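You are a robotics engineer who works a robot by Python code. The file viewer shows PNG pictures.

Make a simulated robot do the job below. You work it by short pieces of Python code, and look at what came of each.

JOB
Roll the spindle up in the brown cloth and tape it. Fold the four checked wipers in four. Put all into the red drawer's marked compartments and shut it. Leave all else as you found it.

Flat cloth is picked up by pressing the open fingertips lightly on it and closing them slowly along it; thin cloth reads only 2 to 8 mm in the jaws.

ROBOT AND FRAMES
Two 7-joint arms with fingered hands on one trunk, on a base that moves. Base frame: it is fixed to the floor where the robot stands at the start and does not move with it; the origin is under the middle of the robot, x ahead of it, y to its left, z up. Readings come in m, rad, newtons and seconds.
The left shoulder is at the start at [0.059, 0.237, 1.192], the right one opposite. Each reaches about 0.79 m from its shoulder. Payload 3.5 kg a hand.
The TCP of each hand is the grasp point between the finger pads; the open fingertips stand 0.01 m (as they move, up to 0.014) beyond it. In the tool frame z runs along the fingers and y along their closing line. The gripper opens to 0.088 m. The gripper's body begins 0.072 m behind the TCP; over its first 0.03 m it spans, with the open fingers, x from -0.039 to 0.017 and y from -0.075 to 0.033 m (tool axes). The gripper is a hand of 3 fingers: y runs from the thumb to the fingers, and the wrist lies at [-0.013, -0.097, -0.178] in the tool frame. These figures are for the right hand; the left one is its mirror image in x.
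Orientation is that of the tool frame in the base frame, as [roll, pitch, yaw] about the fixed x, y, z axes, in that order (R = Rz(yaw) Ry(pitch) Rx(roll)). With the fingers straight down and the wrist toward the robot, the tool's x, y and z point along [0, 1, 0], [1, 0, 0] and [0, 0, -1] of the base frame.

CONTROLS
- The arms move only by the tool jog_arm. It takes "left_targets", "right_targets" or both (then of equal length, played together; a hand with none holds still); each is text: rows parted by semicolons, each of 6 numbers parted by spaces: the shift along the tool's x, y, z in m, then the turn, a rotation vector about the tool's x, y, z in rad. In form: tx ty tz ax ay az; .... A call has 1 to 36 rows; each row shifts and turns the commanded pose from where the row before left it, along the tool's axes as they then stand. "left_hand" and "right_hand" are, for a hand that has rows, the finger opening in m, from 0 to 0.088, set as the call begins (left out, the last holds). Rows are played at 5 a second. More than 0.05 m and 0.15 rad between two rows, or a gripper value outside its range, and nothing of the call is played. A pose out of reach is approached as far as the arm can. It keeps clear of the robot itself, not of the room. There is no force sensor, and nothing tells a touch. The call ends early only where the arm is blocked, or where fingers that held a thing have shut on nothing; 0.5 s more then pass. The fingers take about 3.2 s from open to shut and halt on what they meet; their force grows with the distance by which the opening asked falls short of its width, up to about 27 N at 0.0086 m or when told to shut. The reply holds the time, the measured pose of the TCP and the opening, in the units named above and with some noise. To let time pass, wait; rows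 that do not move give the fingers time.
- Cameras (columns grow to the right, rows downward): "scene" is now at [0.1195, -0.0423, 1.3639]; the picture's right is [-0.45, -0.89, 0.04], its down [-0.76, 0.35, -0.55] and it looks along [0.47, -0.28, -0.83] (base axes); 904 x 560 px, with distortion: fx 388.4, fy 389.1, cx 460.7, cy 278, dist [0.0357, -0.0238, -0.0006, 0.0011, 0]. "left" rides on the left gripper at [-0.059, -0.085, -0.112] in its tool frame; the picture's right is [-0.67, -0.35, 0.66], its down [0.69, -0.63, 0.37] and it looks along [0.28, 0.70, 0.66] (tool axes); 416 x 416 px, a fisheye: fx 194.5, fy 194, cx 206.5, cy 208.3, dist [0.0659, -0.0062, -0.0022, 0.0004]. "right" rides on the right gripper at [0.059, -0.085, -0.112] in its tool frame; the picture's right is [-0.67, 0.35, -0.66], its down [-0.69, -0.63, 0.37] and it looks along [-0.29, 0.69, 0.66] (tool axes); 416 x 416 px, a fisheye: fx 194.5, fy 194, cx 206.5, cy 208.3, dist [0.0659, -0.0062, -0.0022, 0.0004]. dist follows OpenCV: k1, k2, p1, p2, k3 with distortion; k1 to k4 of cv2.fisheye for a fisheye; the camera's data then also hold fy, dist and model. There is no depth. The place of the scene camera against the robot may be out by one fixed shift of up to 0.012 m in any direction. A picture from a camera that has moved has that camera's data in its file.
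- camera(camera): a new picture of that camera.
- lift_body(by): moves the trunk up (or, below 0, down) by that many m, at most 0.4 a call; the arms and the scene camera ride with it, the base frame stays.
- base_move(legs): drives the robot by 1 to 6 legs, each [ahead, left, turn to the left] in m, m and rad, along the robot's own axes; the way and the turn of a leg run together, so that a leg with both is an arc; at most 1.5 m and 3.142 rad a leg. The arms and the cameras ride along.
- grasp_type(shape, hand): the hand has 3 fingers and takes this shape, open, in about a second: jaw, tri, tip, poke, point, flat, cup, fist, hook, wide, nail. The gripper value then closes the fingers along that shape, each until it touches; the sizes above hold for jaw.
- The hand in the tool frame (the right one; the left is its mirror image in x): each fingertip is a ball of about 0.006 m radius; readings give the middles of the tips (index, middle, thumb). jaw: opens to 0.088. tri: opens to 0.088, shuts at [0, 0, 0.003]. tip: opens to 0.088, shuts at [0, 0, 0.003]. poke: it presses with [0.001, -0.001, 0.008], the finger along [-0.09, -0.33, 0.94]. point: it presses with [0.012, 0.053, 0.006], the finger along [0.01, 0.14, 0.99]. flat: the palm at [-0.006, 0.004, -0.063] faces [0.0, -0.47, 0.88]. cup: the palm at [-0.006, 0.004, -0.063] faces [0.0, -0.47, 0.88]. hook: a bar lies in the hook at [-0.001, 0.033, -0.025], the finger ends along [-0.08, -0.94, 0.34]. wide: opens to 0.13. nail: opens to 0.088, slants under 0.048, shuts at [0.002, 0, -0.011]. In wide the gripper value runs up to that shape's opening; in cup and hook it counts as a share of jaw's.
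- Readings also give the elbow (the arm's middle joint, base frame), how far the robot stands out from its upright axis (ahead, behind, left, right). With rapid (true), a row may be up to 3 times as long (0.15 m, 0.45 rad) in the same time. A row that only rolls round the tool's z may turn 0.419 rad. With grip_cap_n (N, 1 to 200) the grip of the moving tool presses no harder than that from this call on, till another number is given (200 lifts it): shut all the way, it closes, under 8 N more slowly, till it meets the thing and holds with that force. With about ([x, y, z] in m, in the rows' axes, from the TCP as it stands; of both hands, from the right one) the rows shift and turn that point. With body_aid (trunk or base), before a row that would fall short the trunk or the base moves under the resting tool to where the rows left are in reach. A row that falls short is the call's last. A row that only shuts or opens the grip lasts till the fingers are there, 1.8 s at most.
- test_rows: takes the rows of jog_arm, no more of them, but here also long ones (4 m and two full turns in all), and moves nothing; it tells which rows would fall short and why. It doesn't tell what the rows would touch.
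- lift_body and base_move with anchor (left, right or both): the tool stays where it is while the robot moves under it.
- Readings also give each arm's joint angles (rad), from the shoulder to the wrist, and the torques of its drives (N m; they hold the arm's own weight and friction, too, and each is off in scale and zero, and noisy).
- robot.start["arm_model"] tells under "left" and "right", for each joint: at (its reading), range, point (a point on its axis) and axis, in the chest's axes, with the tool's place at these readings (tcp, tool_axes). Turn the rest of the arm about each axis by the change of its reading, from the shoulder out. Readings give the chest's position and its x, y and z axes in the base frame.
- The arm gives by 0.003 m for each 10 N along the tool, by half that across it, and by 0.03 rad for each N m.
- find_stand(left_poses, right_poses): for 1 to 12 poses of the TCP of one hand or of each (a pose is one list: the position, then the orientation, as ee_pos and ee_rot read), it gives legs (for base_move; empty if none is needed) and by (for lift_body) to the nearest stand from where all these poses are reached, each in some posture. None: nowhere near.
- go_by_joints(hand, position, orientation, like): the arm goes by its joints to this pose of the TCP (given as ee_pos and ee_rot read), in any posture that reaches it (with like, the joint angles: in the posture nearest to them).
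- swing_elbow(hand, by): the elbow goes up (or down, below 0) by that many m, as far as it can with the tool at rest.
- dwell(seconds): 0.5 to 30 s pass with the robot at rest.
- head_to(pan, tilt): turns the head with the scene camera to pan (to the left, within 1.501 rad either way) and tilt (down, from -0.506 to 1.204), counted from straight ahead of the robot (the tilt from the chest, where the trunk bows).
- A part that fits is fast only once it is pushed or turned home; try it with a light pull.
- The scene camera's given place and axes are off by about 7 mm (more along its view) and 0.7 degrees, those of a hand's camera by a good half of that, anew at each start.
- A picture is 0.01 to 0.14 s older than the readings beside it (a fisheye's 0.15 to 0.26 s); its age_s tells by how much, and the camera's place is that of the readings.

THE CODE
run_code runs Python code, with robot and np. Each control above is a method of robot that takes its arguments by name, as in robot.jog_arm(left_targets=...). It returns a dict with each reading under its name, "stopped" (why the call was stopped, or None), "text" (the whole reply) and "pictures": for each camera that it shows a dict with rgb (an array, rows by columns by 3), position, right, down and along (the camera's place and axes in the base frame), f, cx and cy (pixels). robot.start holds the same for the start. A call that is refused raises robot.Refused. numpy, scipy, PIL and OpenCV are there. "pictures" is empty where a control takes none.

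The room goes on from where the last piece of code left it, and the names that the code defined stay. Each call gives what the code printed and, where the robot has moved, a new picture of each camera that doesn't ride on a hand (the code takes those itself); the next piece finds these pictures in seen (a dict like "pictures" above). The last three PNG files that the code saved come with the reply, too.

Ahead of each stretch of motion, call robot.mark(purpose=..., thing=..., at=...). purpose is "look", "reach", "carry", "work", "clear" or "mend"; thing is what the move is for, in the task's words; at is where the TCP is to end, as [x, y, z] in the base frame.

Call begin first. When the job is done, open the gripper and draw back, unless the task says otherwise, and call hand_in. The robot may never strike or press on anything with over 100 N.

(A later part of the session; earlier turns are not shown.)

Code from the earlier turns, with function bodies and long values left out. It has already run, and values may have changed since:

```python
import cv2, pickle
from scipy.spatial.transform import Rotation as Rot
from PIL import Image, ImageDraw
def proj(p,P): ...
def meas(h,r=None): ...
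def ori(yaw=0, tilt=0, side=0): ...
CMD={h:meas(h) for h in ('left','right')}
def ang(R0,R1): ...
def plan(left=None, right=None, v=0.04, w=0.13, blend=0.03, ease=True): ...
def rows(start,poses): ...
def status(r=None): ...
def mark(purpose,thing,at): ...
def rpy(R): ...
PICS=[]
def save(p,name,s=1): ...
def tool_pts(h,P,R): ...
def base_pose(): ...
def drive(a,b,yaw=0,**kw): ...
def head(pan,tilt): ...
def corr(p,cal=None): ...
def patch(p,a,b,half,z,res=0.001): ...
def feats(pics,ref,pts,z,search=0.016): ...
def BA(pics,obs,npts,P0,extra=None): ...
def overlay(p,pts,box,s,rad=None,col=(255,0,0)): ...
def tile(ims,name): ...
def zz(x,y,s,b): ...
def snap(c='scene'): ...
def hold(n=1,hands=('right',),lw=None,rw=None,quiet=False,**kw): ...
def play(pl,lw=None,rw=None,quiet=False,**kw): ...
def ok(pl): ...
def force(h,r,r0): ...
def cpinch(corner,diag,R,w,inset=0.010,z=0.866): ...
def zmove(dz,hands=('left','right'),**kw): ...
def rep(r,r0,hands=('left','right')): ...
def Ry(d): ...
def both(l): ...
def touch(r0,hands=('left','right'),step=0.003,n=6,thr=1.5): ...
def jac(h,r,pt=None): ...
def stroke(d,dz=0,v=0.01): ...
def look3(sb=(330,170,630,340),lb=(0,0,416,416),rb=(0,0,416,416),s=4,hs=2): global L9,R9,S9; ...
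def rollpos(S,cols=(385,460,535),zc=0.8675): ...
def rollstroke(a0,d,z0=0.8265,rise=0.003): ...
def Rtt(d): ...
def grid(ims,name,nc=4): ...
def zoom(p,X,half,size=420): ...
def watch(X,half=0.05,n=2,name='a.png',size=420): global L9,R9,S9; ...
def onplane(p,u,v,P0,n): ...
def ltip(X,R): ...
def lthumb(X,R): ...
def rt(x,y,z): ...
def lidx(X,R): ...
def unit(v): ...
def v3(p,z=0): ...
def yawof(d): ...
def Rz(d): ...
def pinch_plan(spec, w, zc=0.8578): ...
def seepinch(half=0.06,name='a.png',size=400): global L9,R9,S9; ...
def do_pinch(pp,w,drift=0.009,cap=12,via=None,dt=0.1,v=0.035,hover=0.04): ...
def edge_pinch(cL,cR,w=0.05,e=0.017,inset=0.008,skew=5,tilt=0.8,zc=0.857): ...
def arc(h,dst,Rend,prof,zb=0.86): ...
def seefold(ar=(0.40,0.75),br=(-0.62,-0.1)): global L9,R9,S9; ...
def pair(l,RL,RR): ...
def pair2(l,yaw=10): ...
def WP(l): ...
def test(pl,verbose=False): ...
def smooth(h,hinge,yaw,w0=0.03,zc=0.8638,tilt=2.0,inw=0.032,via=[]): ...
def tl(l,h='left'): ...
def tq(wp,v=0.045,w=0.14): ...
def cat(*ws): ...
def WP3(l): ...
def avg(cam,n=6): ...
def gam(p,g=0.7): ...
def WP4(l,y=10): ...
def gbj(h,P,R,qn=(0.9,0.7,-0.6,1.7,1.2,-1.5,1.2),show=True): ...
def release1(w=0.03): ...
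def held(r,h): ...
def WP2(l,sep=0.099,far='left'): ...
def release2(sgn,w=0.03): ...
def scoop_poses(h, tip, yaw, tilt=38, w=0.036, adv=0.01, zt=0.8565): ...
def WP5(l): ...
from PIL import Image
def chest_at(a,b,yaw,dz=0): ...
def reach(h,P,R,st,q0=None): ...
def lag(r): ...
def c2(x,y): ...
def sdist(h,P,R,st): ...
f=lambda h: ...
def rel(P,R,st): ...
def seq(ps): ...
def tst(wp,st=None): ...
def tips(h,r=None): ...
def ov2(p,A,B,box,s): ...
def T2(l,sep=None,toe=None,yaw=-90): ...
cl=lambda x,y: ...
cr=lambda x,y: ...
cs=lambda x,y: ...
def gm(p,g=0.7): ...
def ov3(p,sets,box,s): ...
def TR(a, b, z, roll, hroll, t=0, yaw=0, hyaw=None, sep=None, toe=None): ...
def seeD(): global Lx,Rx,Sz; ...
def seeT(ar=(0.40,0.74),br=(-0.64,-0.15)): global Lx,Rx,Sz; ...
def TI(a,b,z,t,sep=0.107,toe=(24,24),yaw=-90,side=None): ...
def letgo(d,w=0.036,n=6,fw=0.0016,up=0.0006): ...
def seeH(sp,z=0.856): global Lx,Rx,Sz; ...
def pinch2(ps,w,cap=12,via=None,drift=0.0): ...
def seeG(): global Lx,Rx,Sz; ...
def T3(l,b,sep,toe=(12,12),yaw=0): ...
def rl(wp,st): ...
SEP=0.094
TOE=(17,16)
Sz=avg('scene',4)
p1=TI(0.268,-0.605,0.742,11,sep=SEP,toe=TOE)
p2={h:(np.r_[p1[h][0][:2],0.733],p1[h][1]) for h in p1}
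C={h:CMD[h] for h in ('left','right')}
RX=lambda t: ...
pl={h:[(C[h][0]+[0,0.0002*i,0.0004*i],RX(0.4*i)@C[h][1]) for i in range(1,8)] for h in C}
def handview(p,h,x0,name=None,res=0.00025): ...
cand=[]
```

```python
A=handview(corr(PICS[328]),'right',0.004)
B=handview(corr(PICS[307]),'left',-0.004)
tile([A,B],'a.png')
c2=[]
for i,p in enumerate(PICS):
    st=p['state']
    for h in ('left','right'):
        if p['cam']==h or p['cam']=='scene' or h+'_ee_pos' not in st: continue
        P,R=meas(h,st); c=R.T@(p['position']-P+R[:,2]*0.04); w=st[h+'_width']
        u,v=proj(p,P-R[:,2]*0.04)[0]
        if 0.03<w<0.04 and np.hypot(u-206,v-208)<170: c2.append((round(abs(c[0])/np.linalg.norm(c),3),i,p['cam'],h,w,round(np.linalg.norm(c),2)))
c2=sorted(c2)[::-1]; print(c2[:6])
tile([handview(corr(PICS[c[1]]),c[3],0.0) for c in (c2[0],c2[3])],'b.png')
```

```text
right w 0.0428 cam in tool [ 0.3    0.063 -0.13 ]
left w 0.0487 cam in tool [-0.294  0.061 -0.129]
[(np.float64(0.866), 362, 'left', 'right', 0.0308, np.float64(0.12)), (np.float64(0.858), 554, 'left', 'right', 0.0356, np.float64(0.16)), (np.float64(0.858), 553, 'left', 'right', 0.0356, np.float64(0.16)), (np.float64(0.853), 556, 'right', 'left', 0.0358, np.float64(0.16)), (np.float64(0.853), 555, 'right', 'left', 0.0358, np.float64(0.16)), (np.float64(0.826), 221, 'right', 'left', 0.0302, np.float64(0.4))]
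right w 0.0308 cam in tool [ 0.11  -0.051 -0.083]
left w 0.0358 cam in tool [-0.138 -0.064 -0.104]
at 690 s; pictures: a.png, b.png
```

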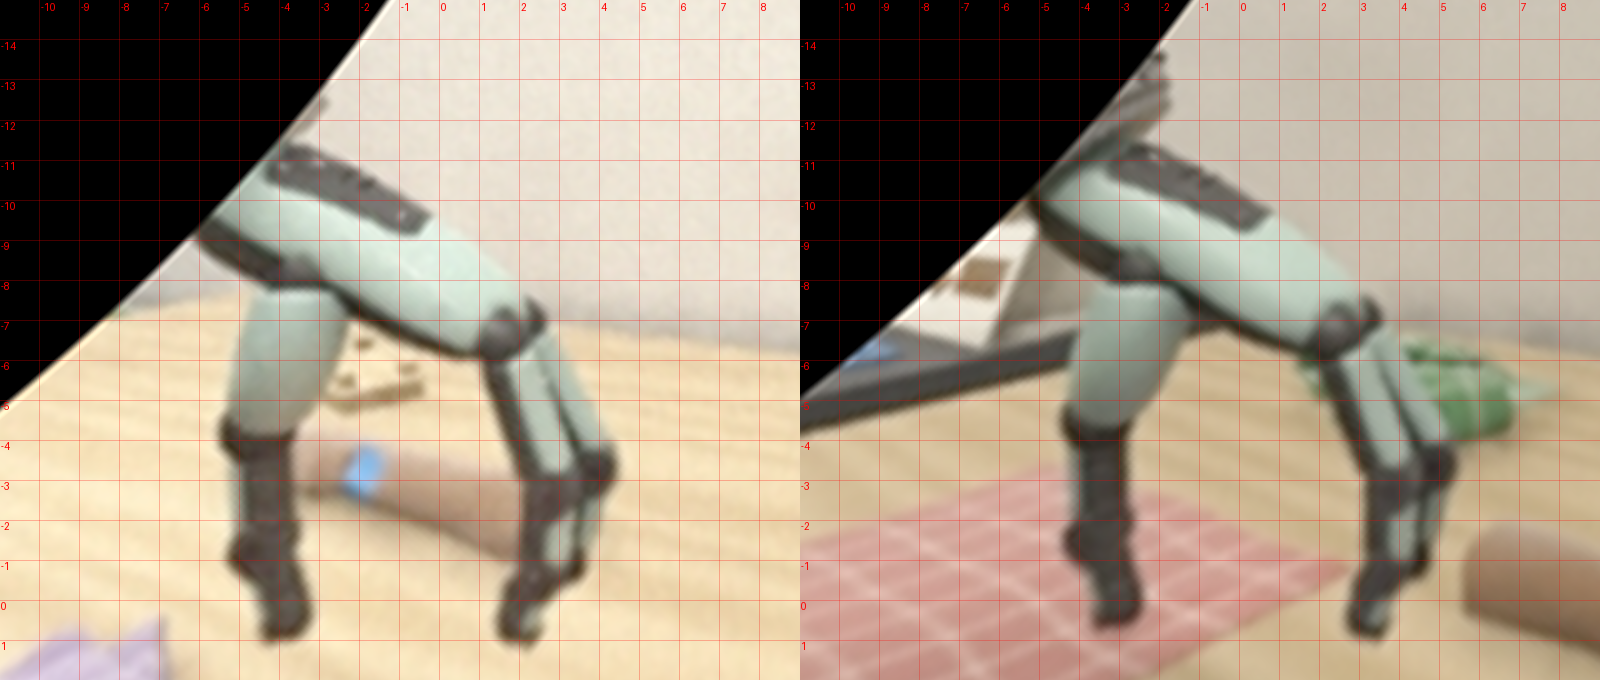

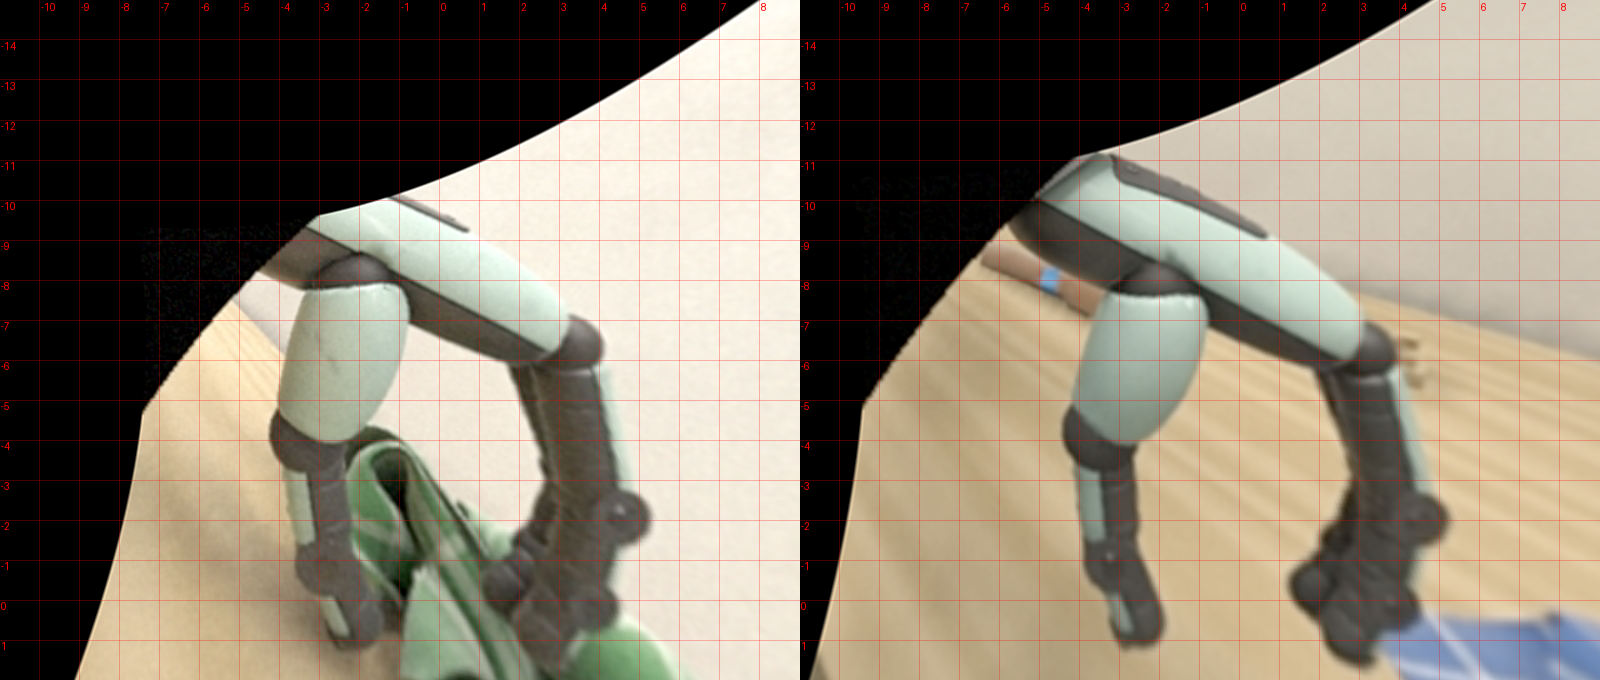

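```python
st=(0.055,0.0,-25)
hov={'left':([0.465,-0.175,0.96],ori(-70,0)),'right':([0.47,-0.40,0.98],ori(5,0))}
w=cat(seq([TI(0.266,-0.585,0.88,10,sep=0.10,toe=TOE)]),rl(seq([hov]),st)); print({h:w[h][-1][0].round(3) for h in w},tq(w))
mark('mend','blue checked wiper',[0.465,-0.18,0.86])
r=play(ok(plan(**w,v=0.042,blend=0.03)),lw=0.03,rw=0.036,quiet=True)
r=drive(*st)
seeT((0.38,0.82),(-0.40,0.08))
```

```text
{'left': array([ 0.345, -0.442,  0.96 ]), 'right': array([ 0.18 , -0.595,  0.98 ])} (7, 'OK')
every row is in reach
left [ 0.464 -0.175  0.96 ] dP [0. 0. 0.] dR 0.000 w 0.0305 elb [0.508 0.201 1.14 ] q [1.29, 0.808, -1.185, 2.044, 1.304, -1.302, 1.159]
right [ 0.469 -0.4    0.98 ] dP [0. 0. 0.] dR 0.000 w 0.0367 elb [ 0.125 -0.505  1.285] q [1.81, 1.189, -1.904, 1.827, 1.522, -0.599, 0.819]
base [ 0.054 -0.002] -25.1 chest [ 0.06  -0.002  1.185] t 694.4 stopped None
at 694 s; pictures: scene, b.png, c.png
```

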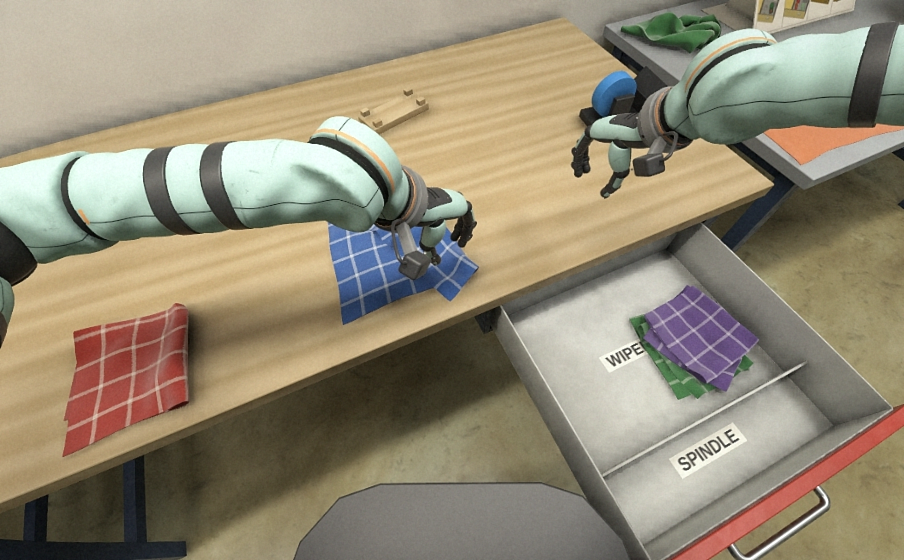

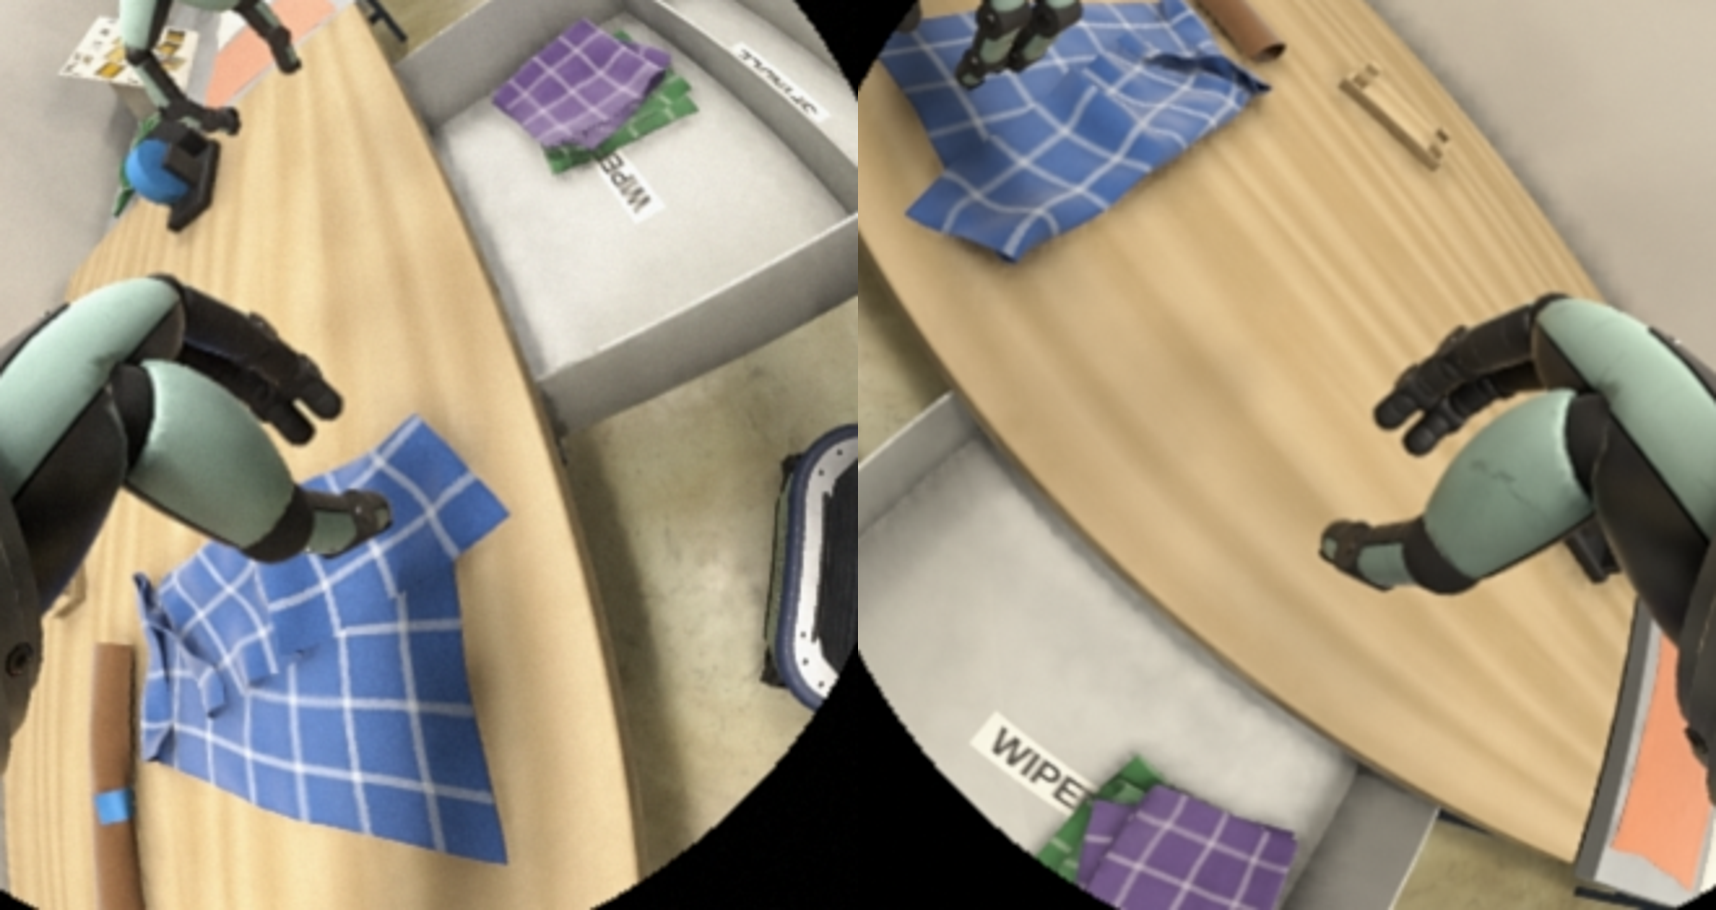

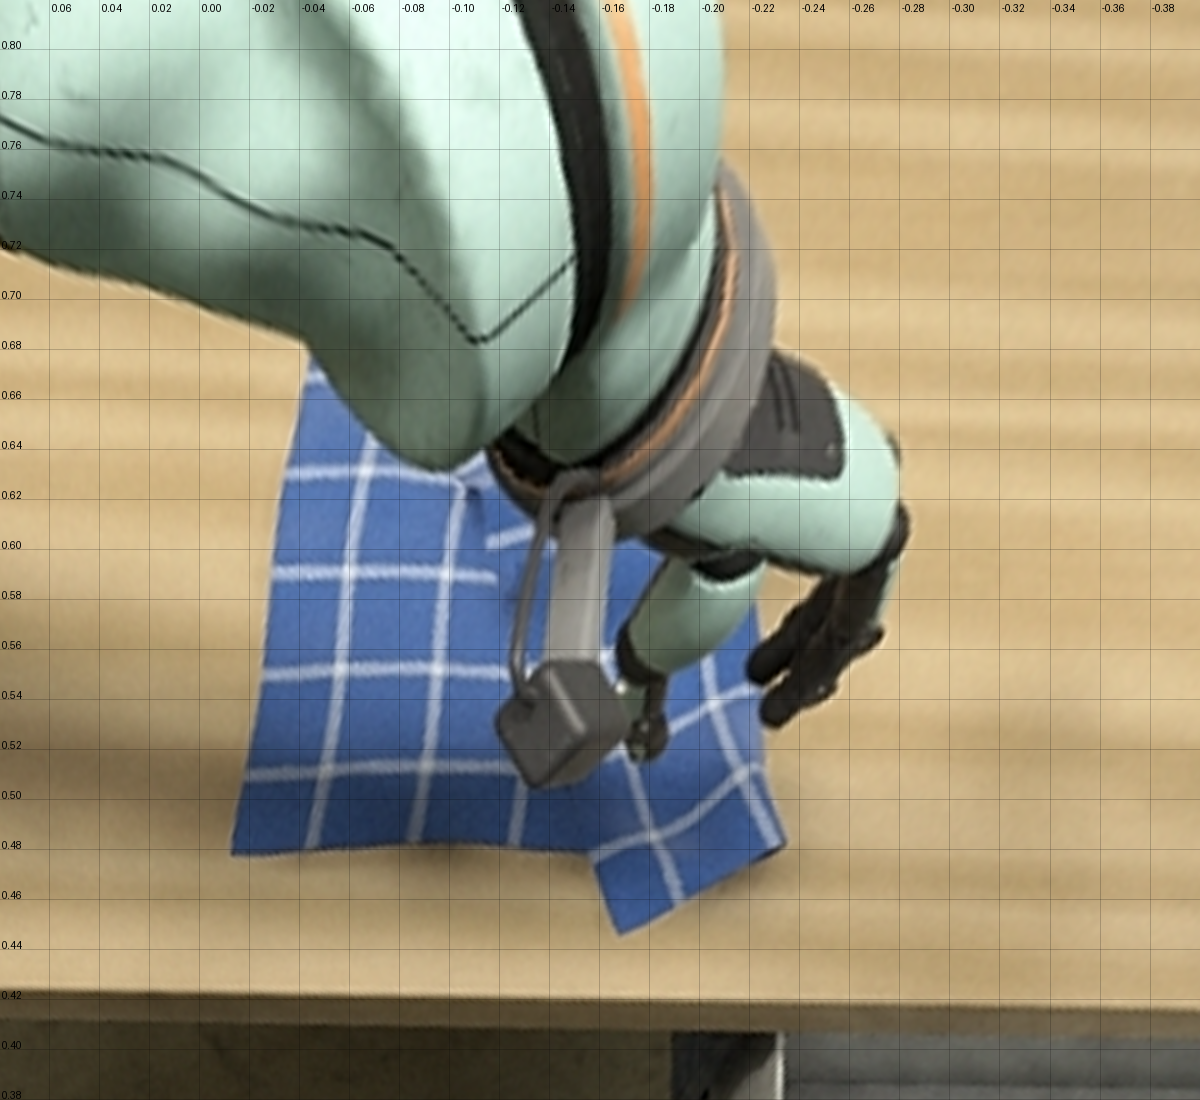

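```python
ps={'left':(np.array([0.4635,-0.180,0.8578]),ori(-75,1.2))}
r=pinch2(ps,0.026,via={'left':[([0.4635,-0.180,0.90],ori(-75,1.2))]})
r=play(plan(left=[([0.467,-0.192,0.895],ori(-77,0))],v=0.013)); print(round(held(r,'left'),4))
seeT((0.38,0.82),(-0.40,0.08))
```

```text
every row is in reach
left cmd 0.8578 meas 0.8603 F [-0.3 -0.4  5.3] dt [-1.85  0.81 -2.2  -0.89  0.15 -0.4  -0.07] [0.003 0.003 0.003]
left cmd 0.8578 meas 0.8602 F [0.9 0.9 6.6] dt [-1.93 -0.43 -2.5  -0.74  0.39 -0.16 -0.02] [0.003 0.003 0.002]
left [[-0.0012, 0.002, 0.0025], [0.0089, 0.0023, 0.0026], [0.0015, -0.0056, 0.0022]]
left [ 0.468 -0.192  0.894] dP [ 0.6  0.2 -0.8] dR 0.004 w 0.0 elb [0.499 0.19  1.099] q [1.182, 0.721, -1.236, 1.888, 1.194, -1.124, 0.902]
right [ 0.469 -0.401  0.98 ] dP [-0.7 -0.6  0.3] dR 0.002 w 0.0367 elb [ 0.125 -0.505  1.286] q [1.812, 1.19, -1.904, 1.829, 1.52, -0.599, 0.82]
base [ 0.055 -0.002] -25.3 chest [ 0.059 -0.002  1.185] t 702.2 stopped None
0.0078
at 702 s; pictures: scene, b.png, c.png
```

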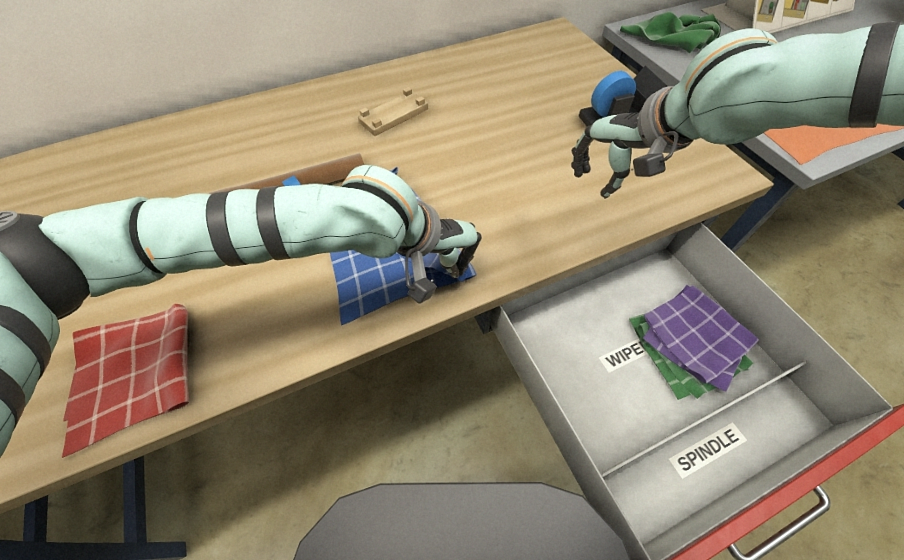

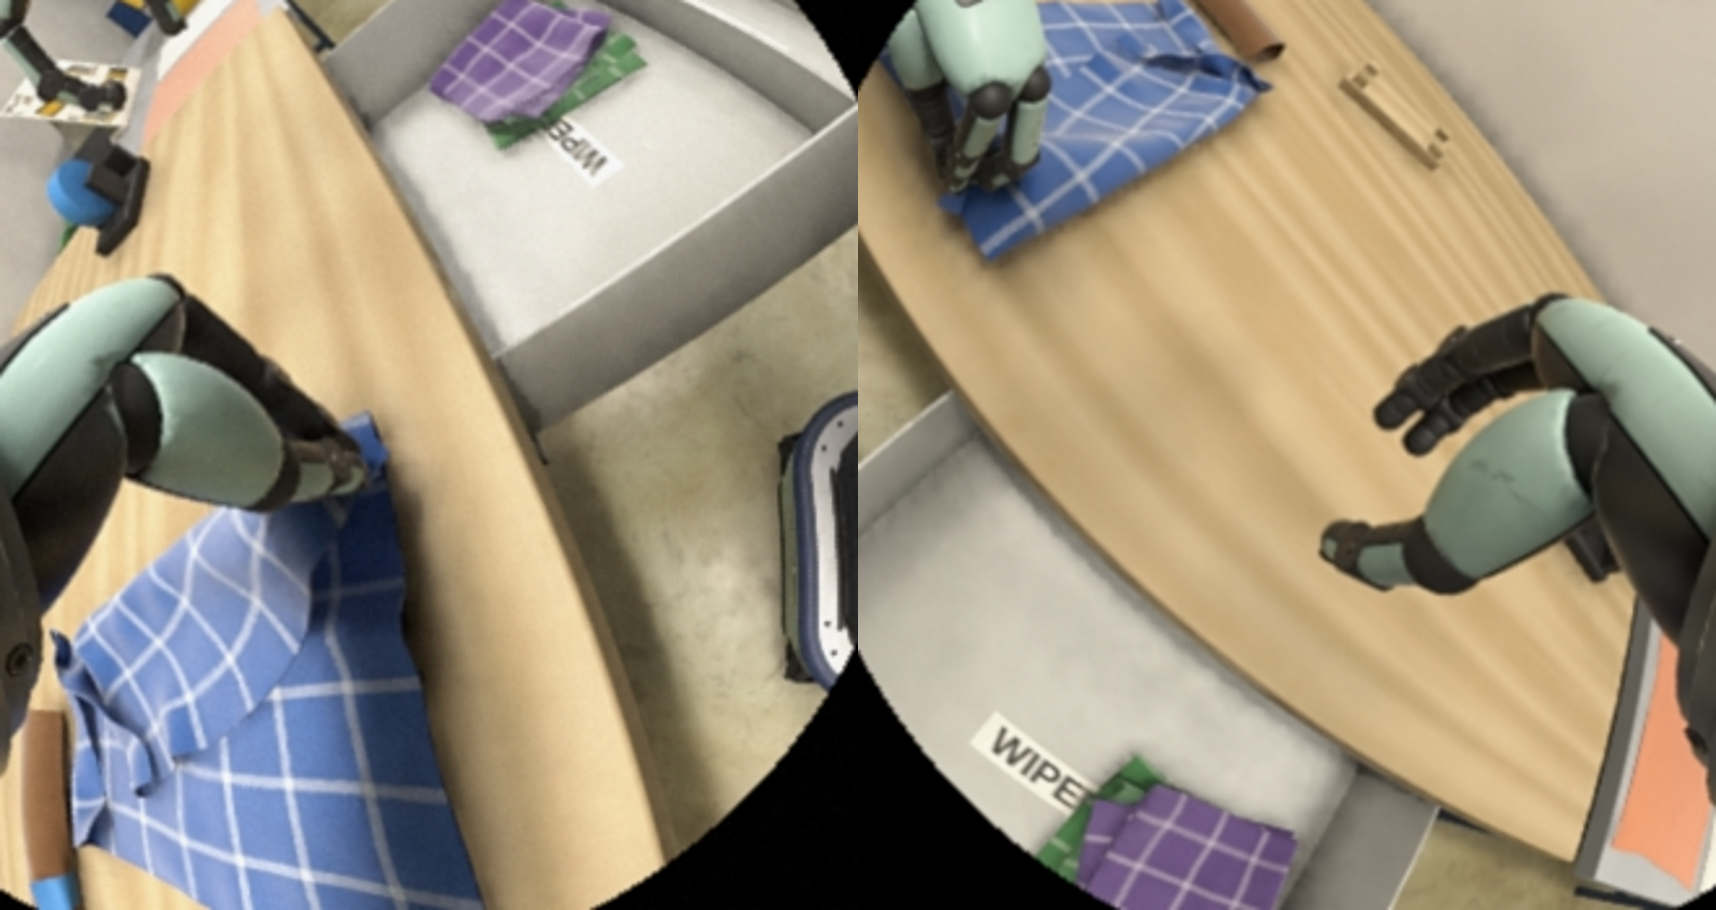

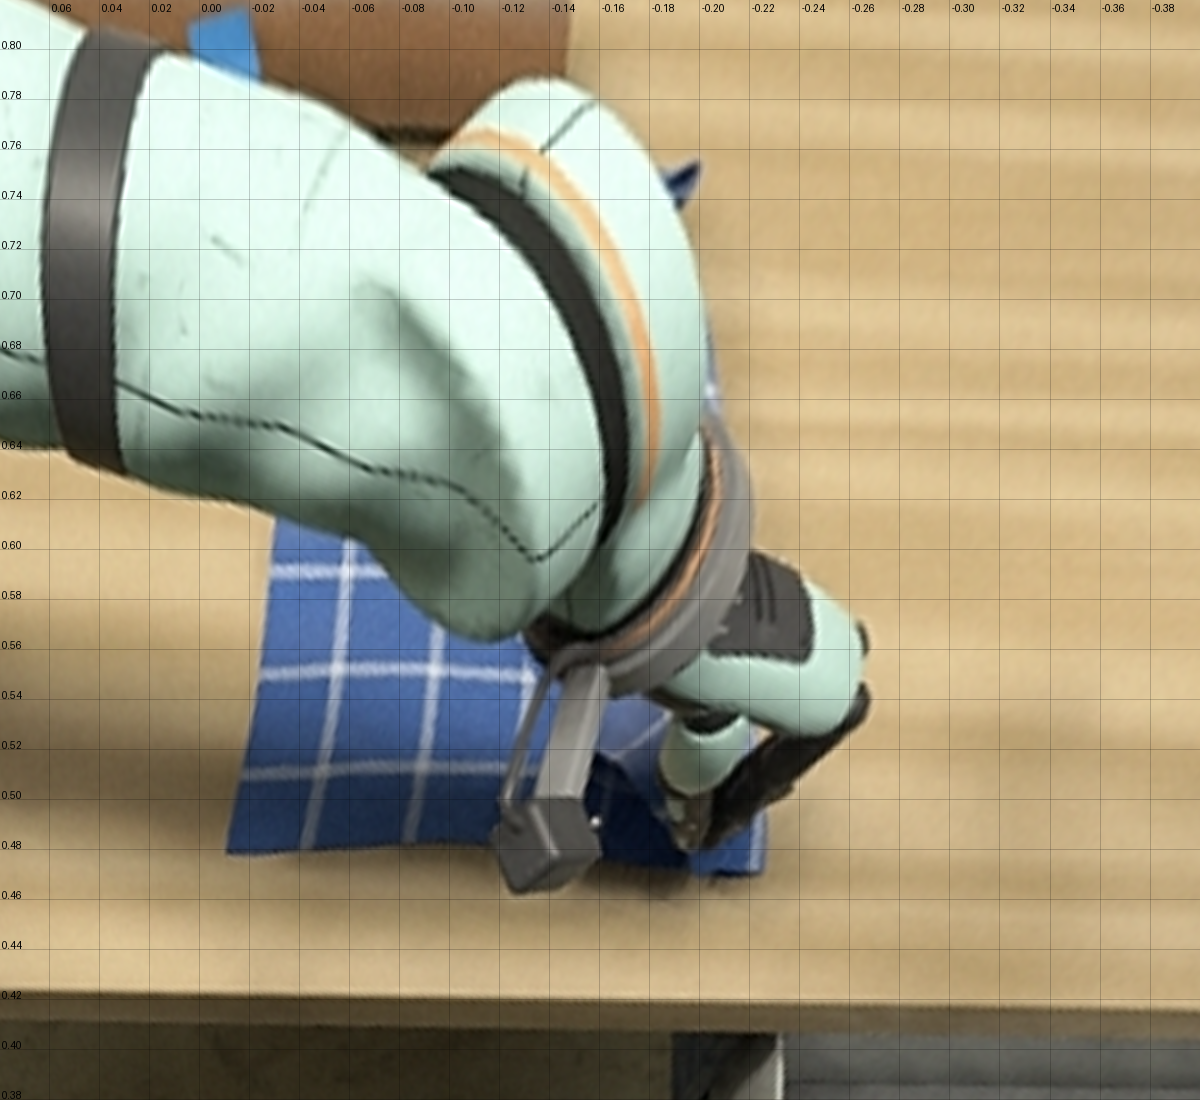

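```python
import inspect, linecache
status()
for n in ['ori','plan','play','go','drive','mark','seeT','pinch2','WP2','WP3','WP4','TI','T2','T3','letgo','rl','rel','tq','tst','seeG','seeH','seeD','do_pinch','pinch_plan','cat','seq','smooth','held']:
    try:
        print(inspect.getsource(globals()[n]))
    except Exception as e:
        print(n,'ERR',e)
```

```text
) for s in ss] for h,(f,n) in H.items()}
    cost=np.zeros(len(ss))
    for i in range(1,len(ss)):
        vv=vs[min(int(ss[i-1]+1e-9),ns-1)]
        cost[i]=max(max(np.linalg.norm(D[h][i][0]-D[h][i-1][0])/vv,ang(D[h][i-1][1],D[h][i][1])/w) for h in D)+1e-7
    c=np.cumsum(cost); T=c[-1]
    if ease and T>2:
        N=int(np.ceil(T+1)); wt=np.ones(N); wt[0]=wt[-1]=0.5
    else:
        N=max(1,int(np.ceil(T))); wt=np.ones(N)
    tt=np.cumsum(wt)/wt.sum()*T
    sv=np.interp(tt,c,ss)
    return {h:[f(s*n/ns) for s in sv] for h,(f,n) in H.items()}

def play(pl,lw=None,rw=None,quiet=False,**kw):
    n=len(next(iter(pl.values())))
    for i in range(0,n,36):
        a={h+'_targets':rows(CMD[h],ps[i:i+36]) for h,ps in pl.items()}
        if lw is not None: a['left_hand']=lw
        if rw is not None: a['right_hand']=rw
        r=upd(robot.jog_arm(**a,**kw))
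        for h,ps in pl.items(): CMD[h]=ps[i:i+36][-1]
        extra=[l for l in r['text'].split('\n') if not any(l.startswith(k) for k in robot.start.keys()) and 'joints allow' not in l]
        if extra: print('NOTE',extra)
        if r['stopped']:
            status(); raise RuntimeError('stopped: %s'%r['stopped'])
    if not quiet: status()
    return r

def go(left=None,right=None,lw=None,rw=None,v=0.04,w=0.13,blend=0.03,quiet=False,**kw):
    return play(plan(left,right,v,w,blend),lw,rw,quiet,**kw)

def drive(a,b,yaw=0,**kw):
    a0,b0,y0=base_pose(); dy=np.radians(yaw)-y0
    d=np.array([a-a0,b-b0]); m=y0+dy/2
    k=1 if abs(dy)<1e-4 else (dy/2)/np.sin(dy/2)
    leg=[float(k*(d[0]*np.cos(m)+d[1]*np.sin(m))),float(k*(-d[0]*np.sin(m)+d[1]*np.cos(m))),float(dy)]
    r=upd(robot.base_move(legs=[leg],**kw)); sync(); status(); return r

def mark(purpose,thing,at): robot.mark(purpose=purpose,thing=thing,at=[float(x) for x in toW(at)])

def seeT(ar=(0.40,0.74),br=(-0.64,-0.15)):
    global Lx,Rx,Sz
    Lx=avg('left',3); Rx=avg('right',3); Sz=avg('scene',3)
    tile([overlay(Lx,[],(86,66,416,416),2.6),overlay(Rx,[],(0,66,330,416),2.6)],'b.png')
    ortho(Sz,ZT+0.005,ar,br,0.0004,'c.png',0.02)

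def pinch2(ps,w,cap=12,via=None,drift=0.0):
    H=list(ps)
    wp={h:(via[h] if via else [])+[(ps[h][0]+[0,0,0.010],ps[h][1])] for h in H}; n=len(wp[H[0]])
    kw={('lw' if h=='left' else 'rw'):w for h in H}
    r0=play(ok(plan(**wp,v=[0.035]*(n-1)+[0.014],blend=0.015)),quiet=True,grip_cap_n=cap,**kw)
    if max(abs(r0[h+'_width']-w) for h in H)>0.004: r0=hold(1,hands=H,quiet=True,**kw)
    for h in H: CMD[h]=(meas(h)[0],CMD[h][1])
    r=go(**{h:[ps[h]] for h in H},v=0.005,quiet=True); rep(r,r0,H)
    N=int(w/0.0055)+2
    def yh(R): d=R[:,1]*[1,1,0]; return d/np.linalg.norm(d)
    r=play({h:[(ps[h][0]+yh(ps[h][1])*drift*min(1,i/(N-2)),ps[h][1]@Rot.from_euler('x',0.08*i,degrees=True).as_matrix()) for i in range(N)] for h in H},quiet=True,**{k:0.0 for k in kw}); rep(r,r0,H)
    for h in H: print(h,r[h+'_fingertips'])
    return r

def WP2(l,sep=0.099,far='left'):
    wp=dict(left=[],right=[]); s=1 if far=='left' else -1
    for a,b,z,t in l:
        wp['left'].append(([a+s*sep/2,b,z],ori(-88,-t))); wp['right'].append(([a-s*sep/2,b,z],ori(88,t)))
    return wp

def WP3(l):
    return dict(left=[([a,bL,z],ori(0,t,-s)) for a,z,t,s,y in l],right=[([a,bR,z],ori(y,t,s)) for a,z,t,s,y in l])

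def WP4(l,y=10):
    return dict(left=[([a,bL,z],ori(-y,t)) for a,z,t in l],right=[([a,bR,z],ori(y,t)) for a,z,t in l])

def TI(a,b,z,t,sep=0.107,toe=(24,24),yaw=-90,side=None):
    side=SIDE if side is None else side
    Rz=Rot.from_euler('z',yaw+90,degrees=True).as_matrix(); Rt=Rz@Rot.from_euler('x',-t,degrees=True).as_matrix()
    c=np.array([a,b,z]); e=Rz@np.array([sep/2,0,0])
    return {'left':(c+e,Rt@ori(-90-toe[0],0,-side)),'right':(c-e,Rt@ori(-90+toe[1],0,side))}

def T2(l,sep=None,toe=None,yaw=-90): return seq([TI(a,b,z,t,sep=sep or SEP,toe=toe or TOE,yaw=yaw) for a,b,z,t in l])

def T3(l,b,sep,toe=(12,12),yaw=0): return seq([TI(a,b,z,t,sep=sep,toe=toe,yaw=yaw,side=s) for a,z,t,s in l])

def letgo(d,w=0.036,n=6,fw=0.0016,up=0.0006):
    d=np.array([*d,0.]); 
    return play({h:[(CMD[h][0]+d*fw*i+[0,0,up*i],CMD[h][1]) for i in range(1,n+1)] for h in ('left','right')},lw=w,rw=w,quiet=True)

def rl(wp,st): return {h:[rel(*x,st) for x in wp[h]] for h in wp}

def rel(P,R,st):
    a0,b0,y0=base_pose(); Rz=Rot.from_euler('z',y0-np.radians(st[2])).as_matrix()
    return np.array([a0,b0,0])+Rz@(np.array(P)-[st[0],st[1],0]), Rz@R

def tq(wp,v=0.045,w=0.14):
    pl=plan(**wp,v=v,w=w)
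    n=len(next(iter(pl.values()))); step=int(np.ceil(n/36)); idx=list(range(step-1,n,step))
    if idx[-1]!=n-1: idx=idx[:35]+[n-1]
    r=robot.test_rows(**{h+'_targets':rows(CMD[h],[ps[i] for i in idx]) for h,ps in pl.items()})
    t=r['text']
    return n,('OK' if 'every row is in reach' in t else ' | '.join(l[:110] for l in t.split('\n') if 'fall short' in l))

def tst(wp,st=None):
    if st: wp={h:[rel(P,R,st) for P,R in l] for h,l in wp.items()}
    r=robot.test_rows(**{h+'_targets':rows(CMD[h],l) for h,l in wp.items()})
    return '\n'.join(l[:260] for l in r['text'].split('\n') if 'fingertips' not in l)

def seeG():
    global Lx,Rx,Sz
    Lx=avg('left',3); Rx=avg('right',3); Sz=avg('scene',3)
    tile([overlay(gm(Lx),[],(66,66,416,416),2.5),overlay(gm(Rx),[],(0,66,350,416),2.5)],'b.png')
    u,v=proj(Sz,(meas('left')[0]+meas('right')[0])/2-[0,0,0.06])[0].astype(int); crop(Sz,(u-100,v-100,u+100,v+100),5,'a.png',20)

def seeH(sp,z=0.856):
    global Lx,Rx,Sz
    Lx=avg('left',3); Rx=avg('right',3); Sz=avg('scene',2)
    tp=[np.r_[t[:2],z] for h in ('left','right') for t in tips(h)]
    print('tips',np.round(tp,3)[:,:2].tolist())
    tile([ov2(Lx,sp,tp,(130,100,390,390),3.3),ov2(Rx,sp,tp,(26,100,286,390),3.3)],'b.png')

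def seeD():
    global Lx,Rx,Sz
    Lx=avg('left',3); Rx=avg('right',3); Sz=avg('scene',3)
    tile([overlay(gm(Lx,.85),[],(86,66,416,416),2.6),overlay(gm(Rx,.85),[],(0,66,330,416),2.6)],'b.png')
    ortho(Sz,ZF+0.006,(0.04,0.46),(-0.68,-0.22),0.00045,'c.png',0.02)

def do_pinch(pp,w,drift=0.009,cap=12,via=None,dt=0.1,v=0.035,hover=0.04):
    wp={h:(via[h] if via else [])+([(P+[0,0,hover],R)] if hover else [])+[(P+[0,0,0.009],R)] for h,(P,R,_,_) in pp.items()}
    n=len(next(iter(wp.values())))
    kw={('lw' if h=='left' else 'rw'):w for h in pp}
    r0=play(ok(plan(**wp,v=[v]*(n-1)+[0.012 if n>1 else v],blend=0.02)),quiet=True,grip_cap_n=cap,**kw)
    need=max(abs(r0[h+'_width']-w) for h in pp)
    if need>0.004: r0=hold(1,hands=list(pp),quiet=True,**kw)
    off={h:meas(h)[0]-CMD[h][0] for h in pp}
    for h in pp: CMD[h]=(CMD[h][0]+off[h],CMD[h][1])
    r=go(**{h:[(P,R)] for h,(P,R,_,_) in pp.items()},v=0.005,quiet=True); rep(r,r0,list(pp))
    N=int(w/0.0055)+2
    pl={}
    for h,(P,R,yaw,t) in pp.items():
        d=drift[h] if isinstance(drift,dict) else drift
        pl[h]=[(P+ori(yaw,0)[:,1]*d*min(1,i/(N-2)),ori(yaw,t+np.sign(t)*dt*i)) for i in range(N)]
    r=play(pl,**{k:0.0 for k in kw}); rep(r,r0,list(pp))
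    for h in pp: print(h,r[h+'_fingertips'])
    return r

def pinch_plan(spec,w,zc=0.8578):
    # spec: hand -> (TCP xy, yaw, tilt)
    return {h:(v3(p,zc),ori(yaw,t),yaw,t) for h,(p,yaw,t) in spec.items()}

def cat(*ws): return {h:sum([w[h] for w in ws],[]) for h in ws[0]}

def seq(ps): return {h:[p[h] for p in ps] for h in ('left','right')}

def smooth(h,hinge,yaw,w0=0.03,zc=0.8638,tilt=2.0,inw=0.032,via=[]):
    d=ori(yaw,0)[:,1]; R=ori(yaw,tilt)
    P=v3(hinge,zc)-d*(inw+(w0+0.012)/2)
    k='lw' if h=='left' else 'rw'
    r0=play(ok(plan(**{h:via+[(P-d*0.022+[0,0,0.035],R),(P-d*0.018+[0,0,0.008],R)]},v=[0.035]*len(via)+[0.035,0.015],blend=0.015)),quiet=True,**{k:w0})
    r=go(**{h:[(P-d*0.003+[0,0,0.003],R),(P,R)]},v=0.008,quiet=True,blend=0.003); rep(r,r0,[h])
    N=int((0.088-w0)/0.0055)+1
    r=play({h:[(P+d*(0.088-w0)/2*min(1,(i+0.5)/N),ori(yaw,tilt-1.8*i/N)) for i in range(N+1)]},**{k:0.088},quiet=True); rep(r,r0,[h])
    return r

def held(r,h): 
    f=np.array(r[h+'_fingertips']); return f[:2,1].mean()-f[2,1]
at 702 s; pictures: none, as the robot has not moved
```

```python
status()
seeT((0.38,0.80),(-0.40,0.36))
Image.fromarray(Sz['rgb']).save('a.png')
```

```text
left [ 0.468 -0.192  0.894] dP [ 0.6  0.2 -0.8] dR 0.004 w 0.0 elb [0.499 0.19  1.099] q [1.182, 0.721, -1.236, 1.888, 1.194, -1.124, 0.902]
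right [ 0.469 -0.401  0.98 ] dP [-0.7 -0.6  0.3] dR 0.002 w 0.0367 elb [ 0.125 -0.505  1.286] q [1.812, 1.19, -1.904, 1.829, 1.52, -0.599, 0.82]
base [ 0.055 -0.002] -25.3 chest [ 0.059 -0.002  1.185] t 702.2 stopped None
at 702 s; pictures: b.png, c.png, a.png
```

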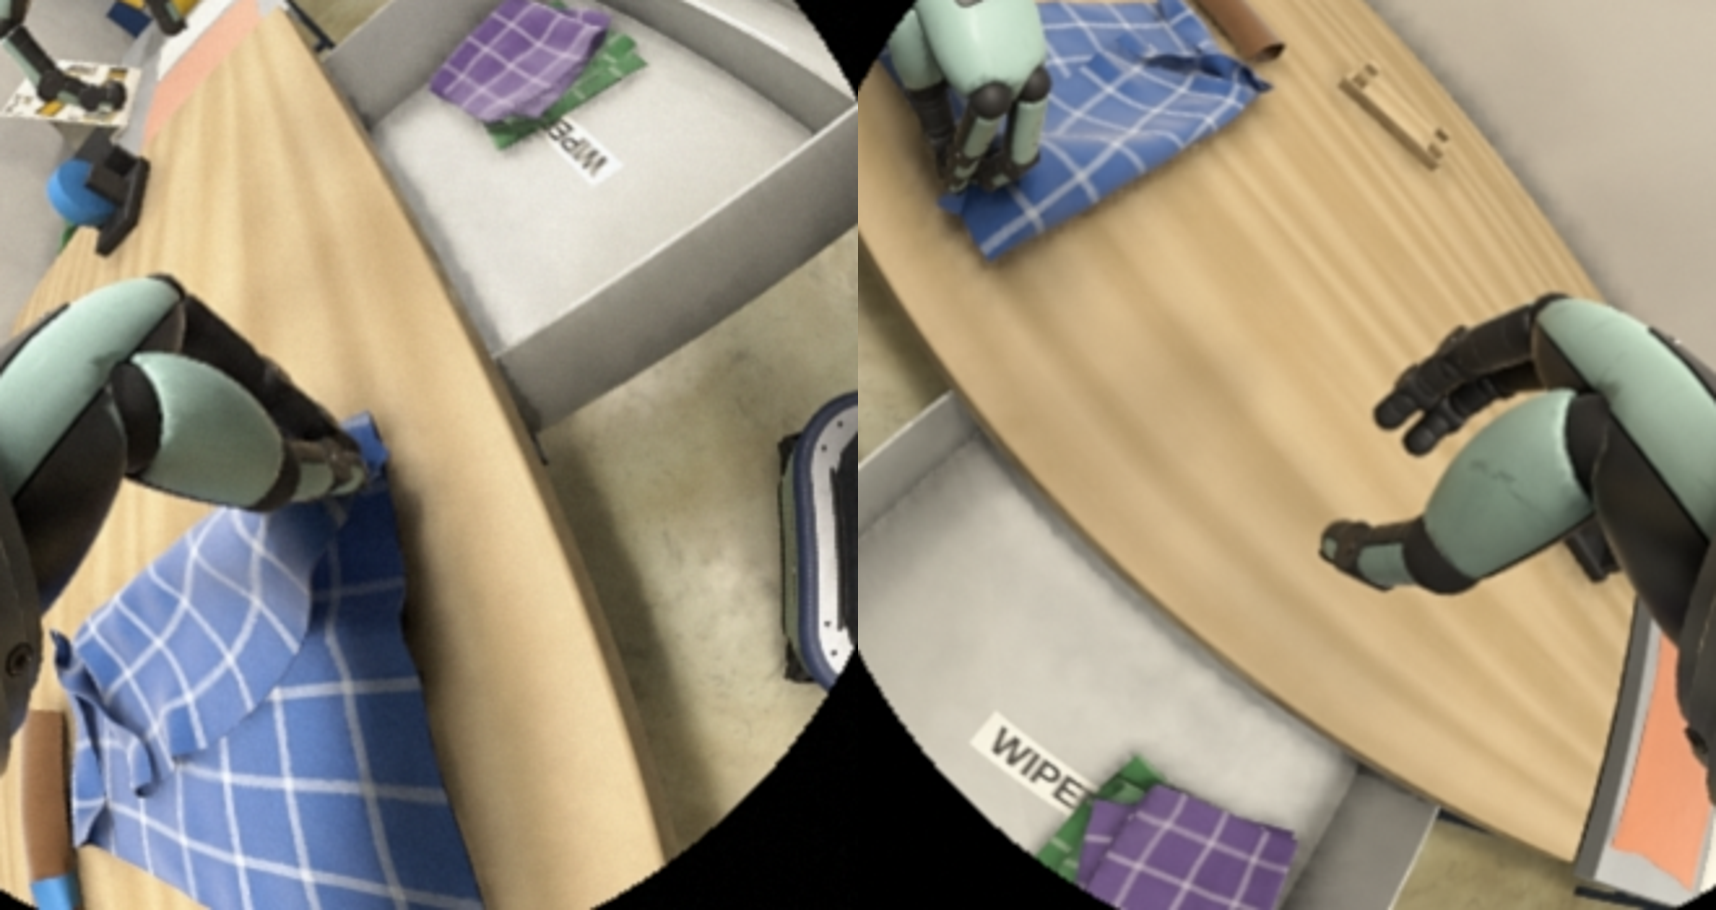

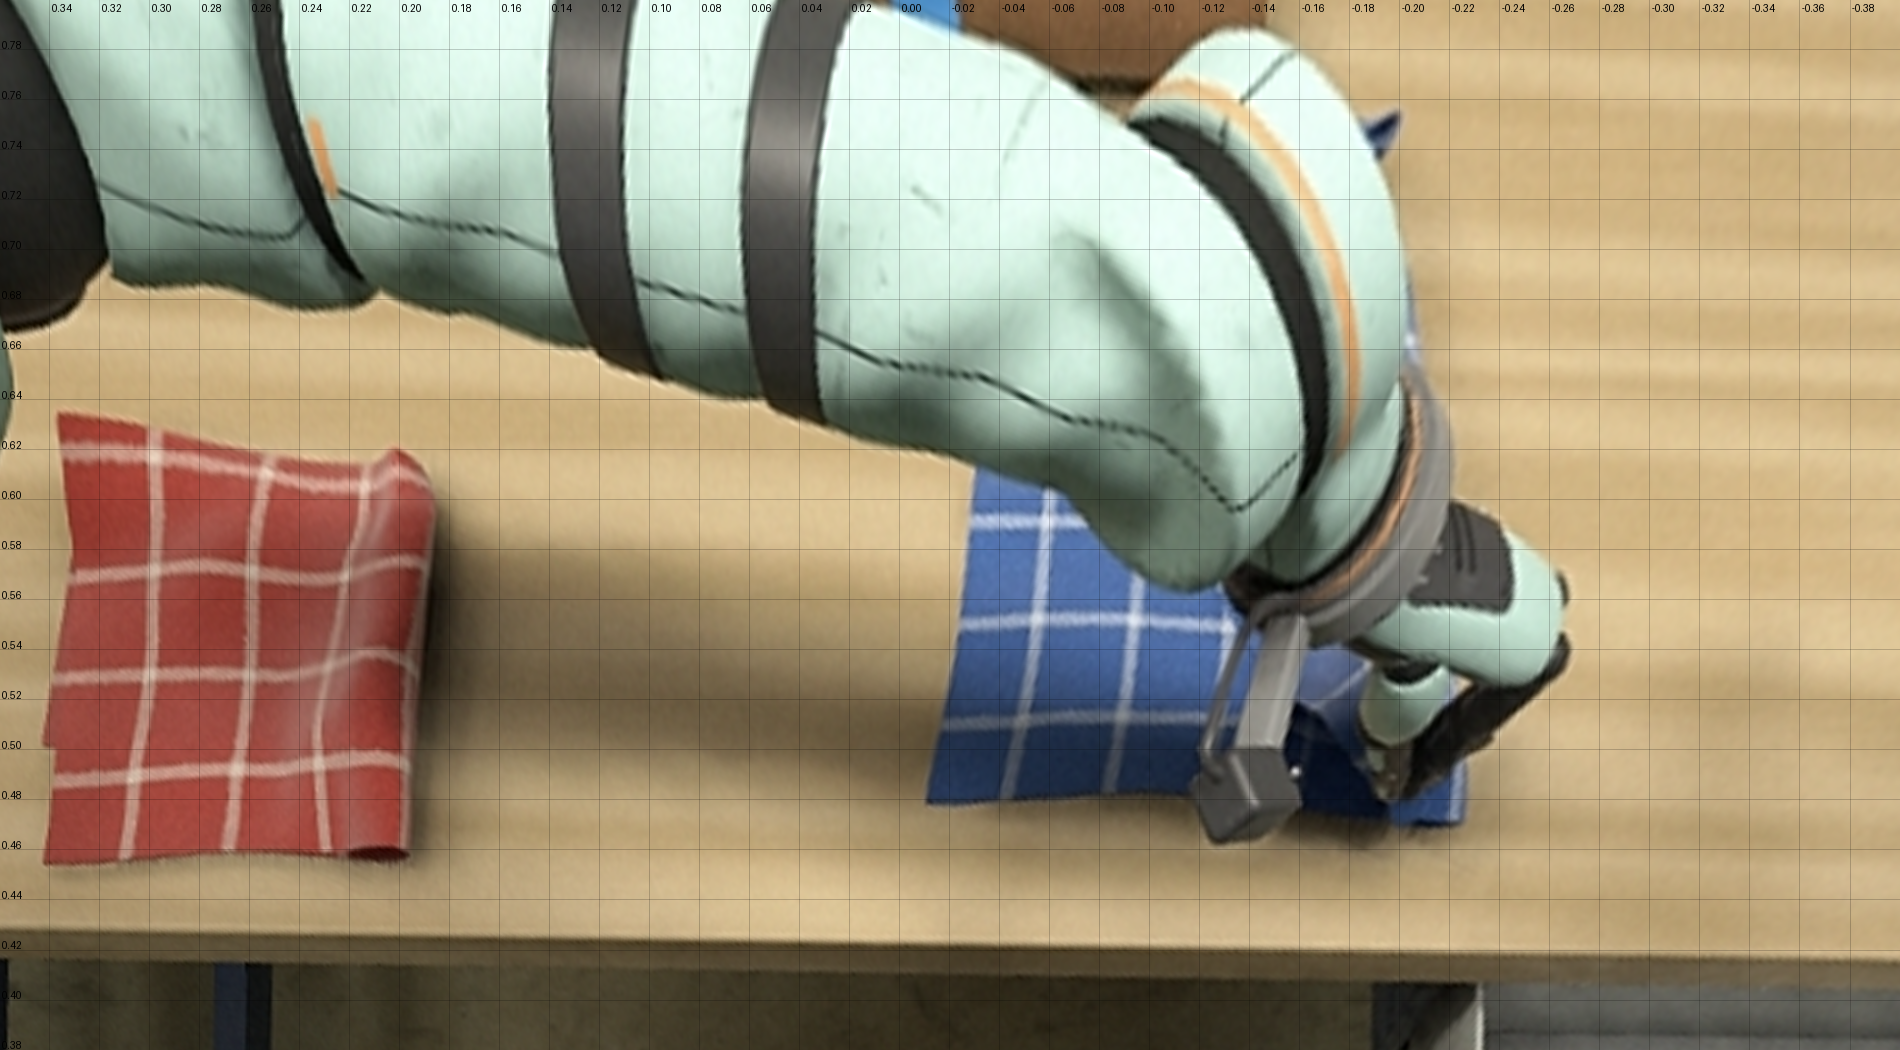

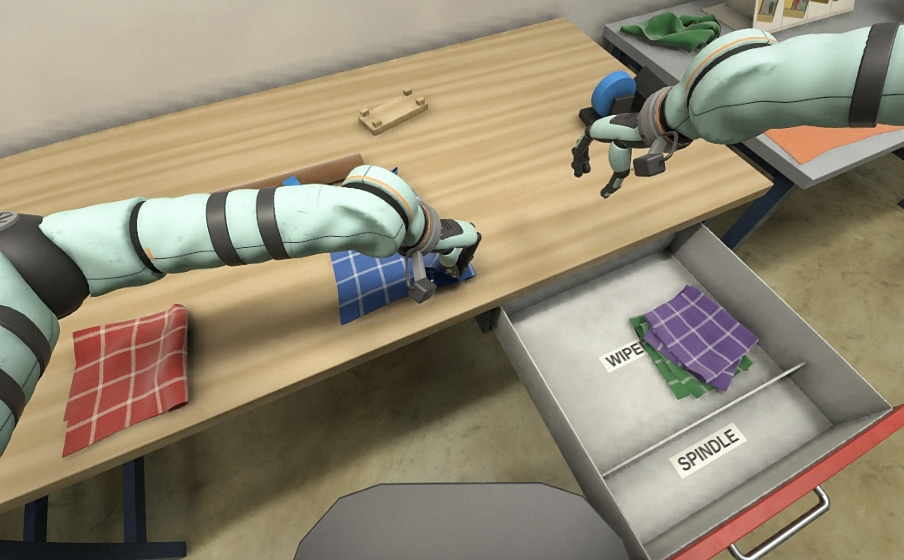

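```python
print(CMD['left'][1].round(3)); print(CMD['right'][1].round(3))
Rl=CMD['left'][1]; Rr=CMD['right'][1]
wp=dict(left=[([0.478,-0.24,0.915],ori(-80,3)),([0.486,-0.28,0.888],ori(-84,8)),([0.488,-0.302,0.865],ori(-86,10))],
        right=[([0.469,-0.44,0.985],Rr),([0.469,-0.47,0.985],Rr),([0.469,-0.48,0.98],Rr)])
print(tq(wp,0.02))
print(sdist('left',*wp['left'][-1],(0.055,-0.002,-25.3)))
```

```text
[[ 0.974  0.225 -0.   ]
 [ 0.225 -0.974  0.   ]
 [-0.    -0.    -1.   ]]
[[-0.089  0.996 -0.001]
 [ 0.996  0.089  0.005]
 [ 0.005 -0.    -1.   ]]
(8, 'OK')
0.48876901996330024
at 702 s; pictures: scene
```

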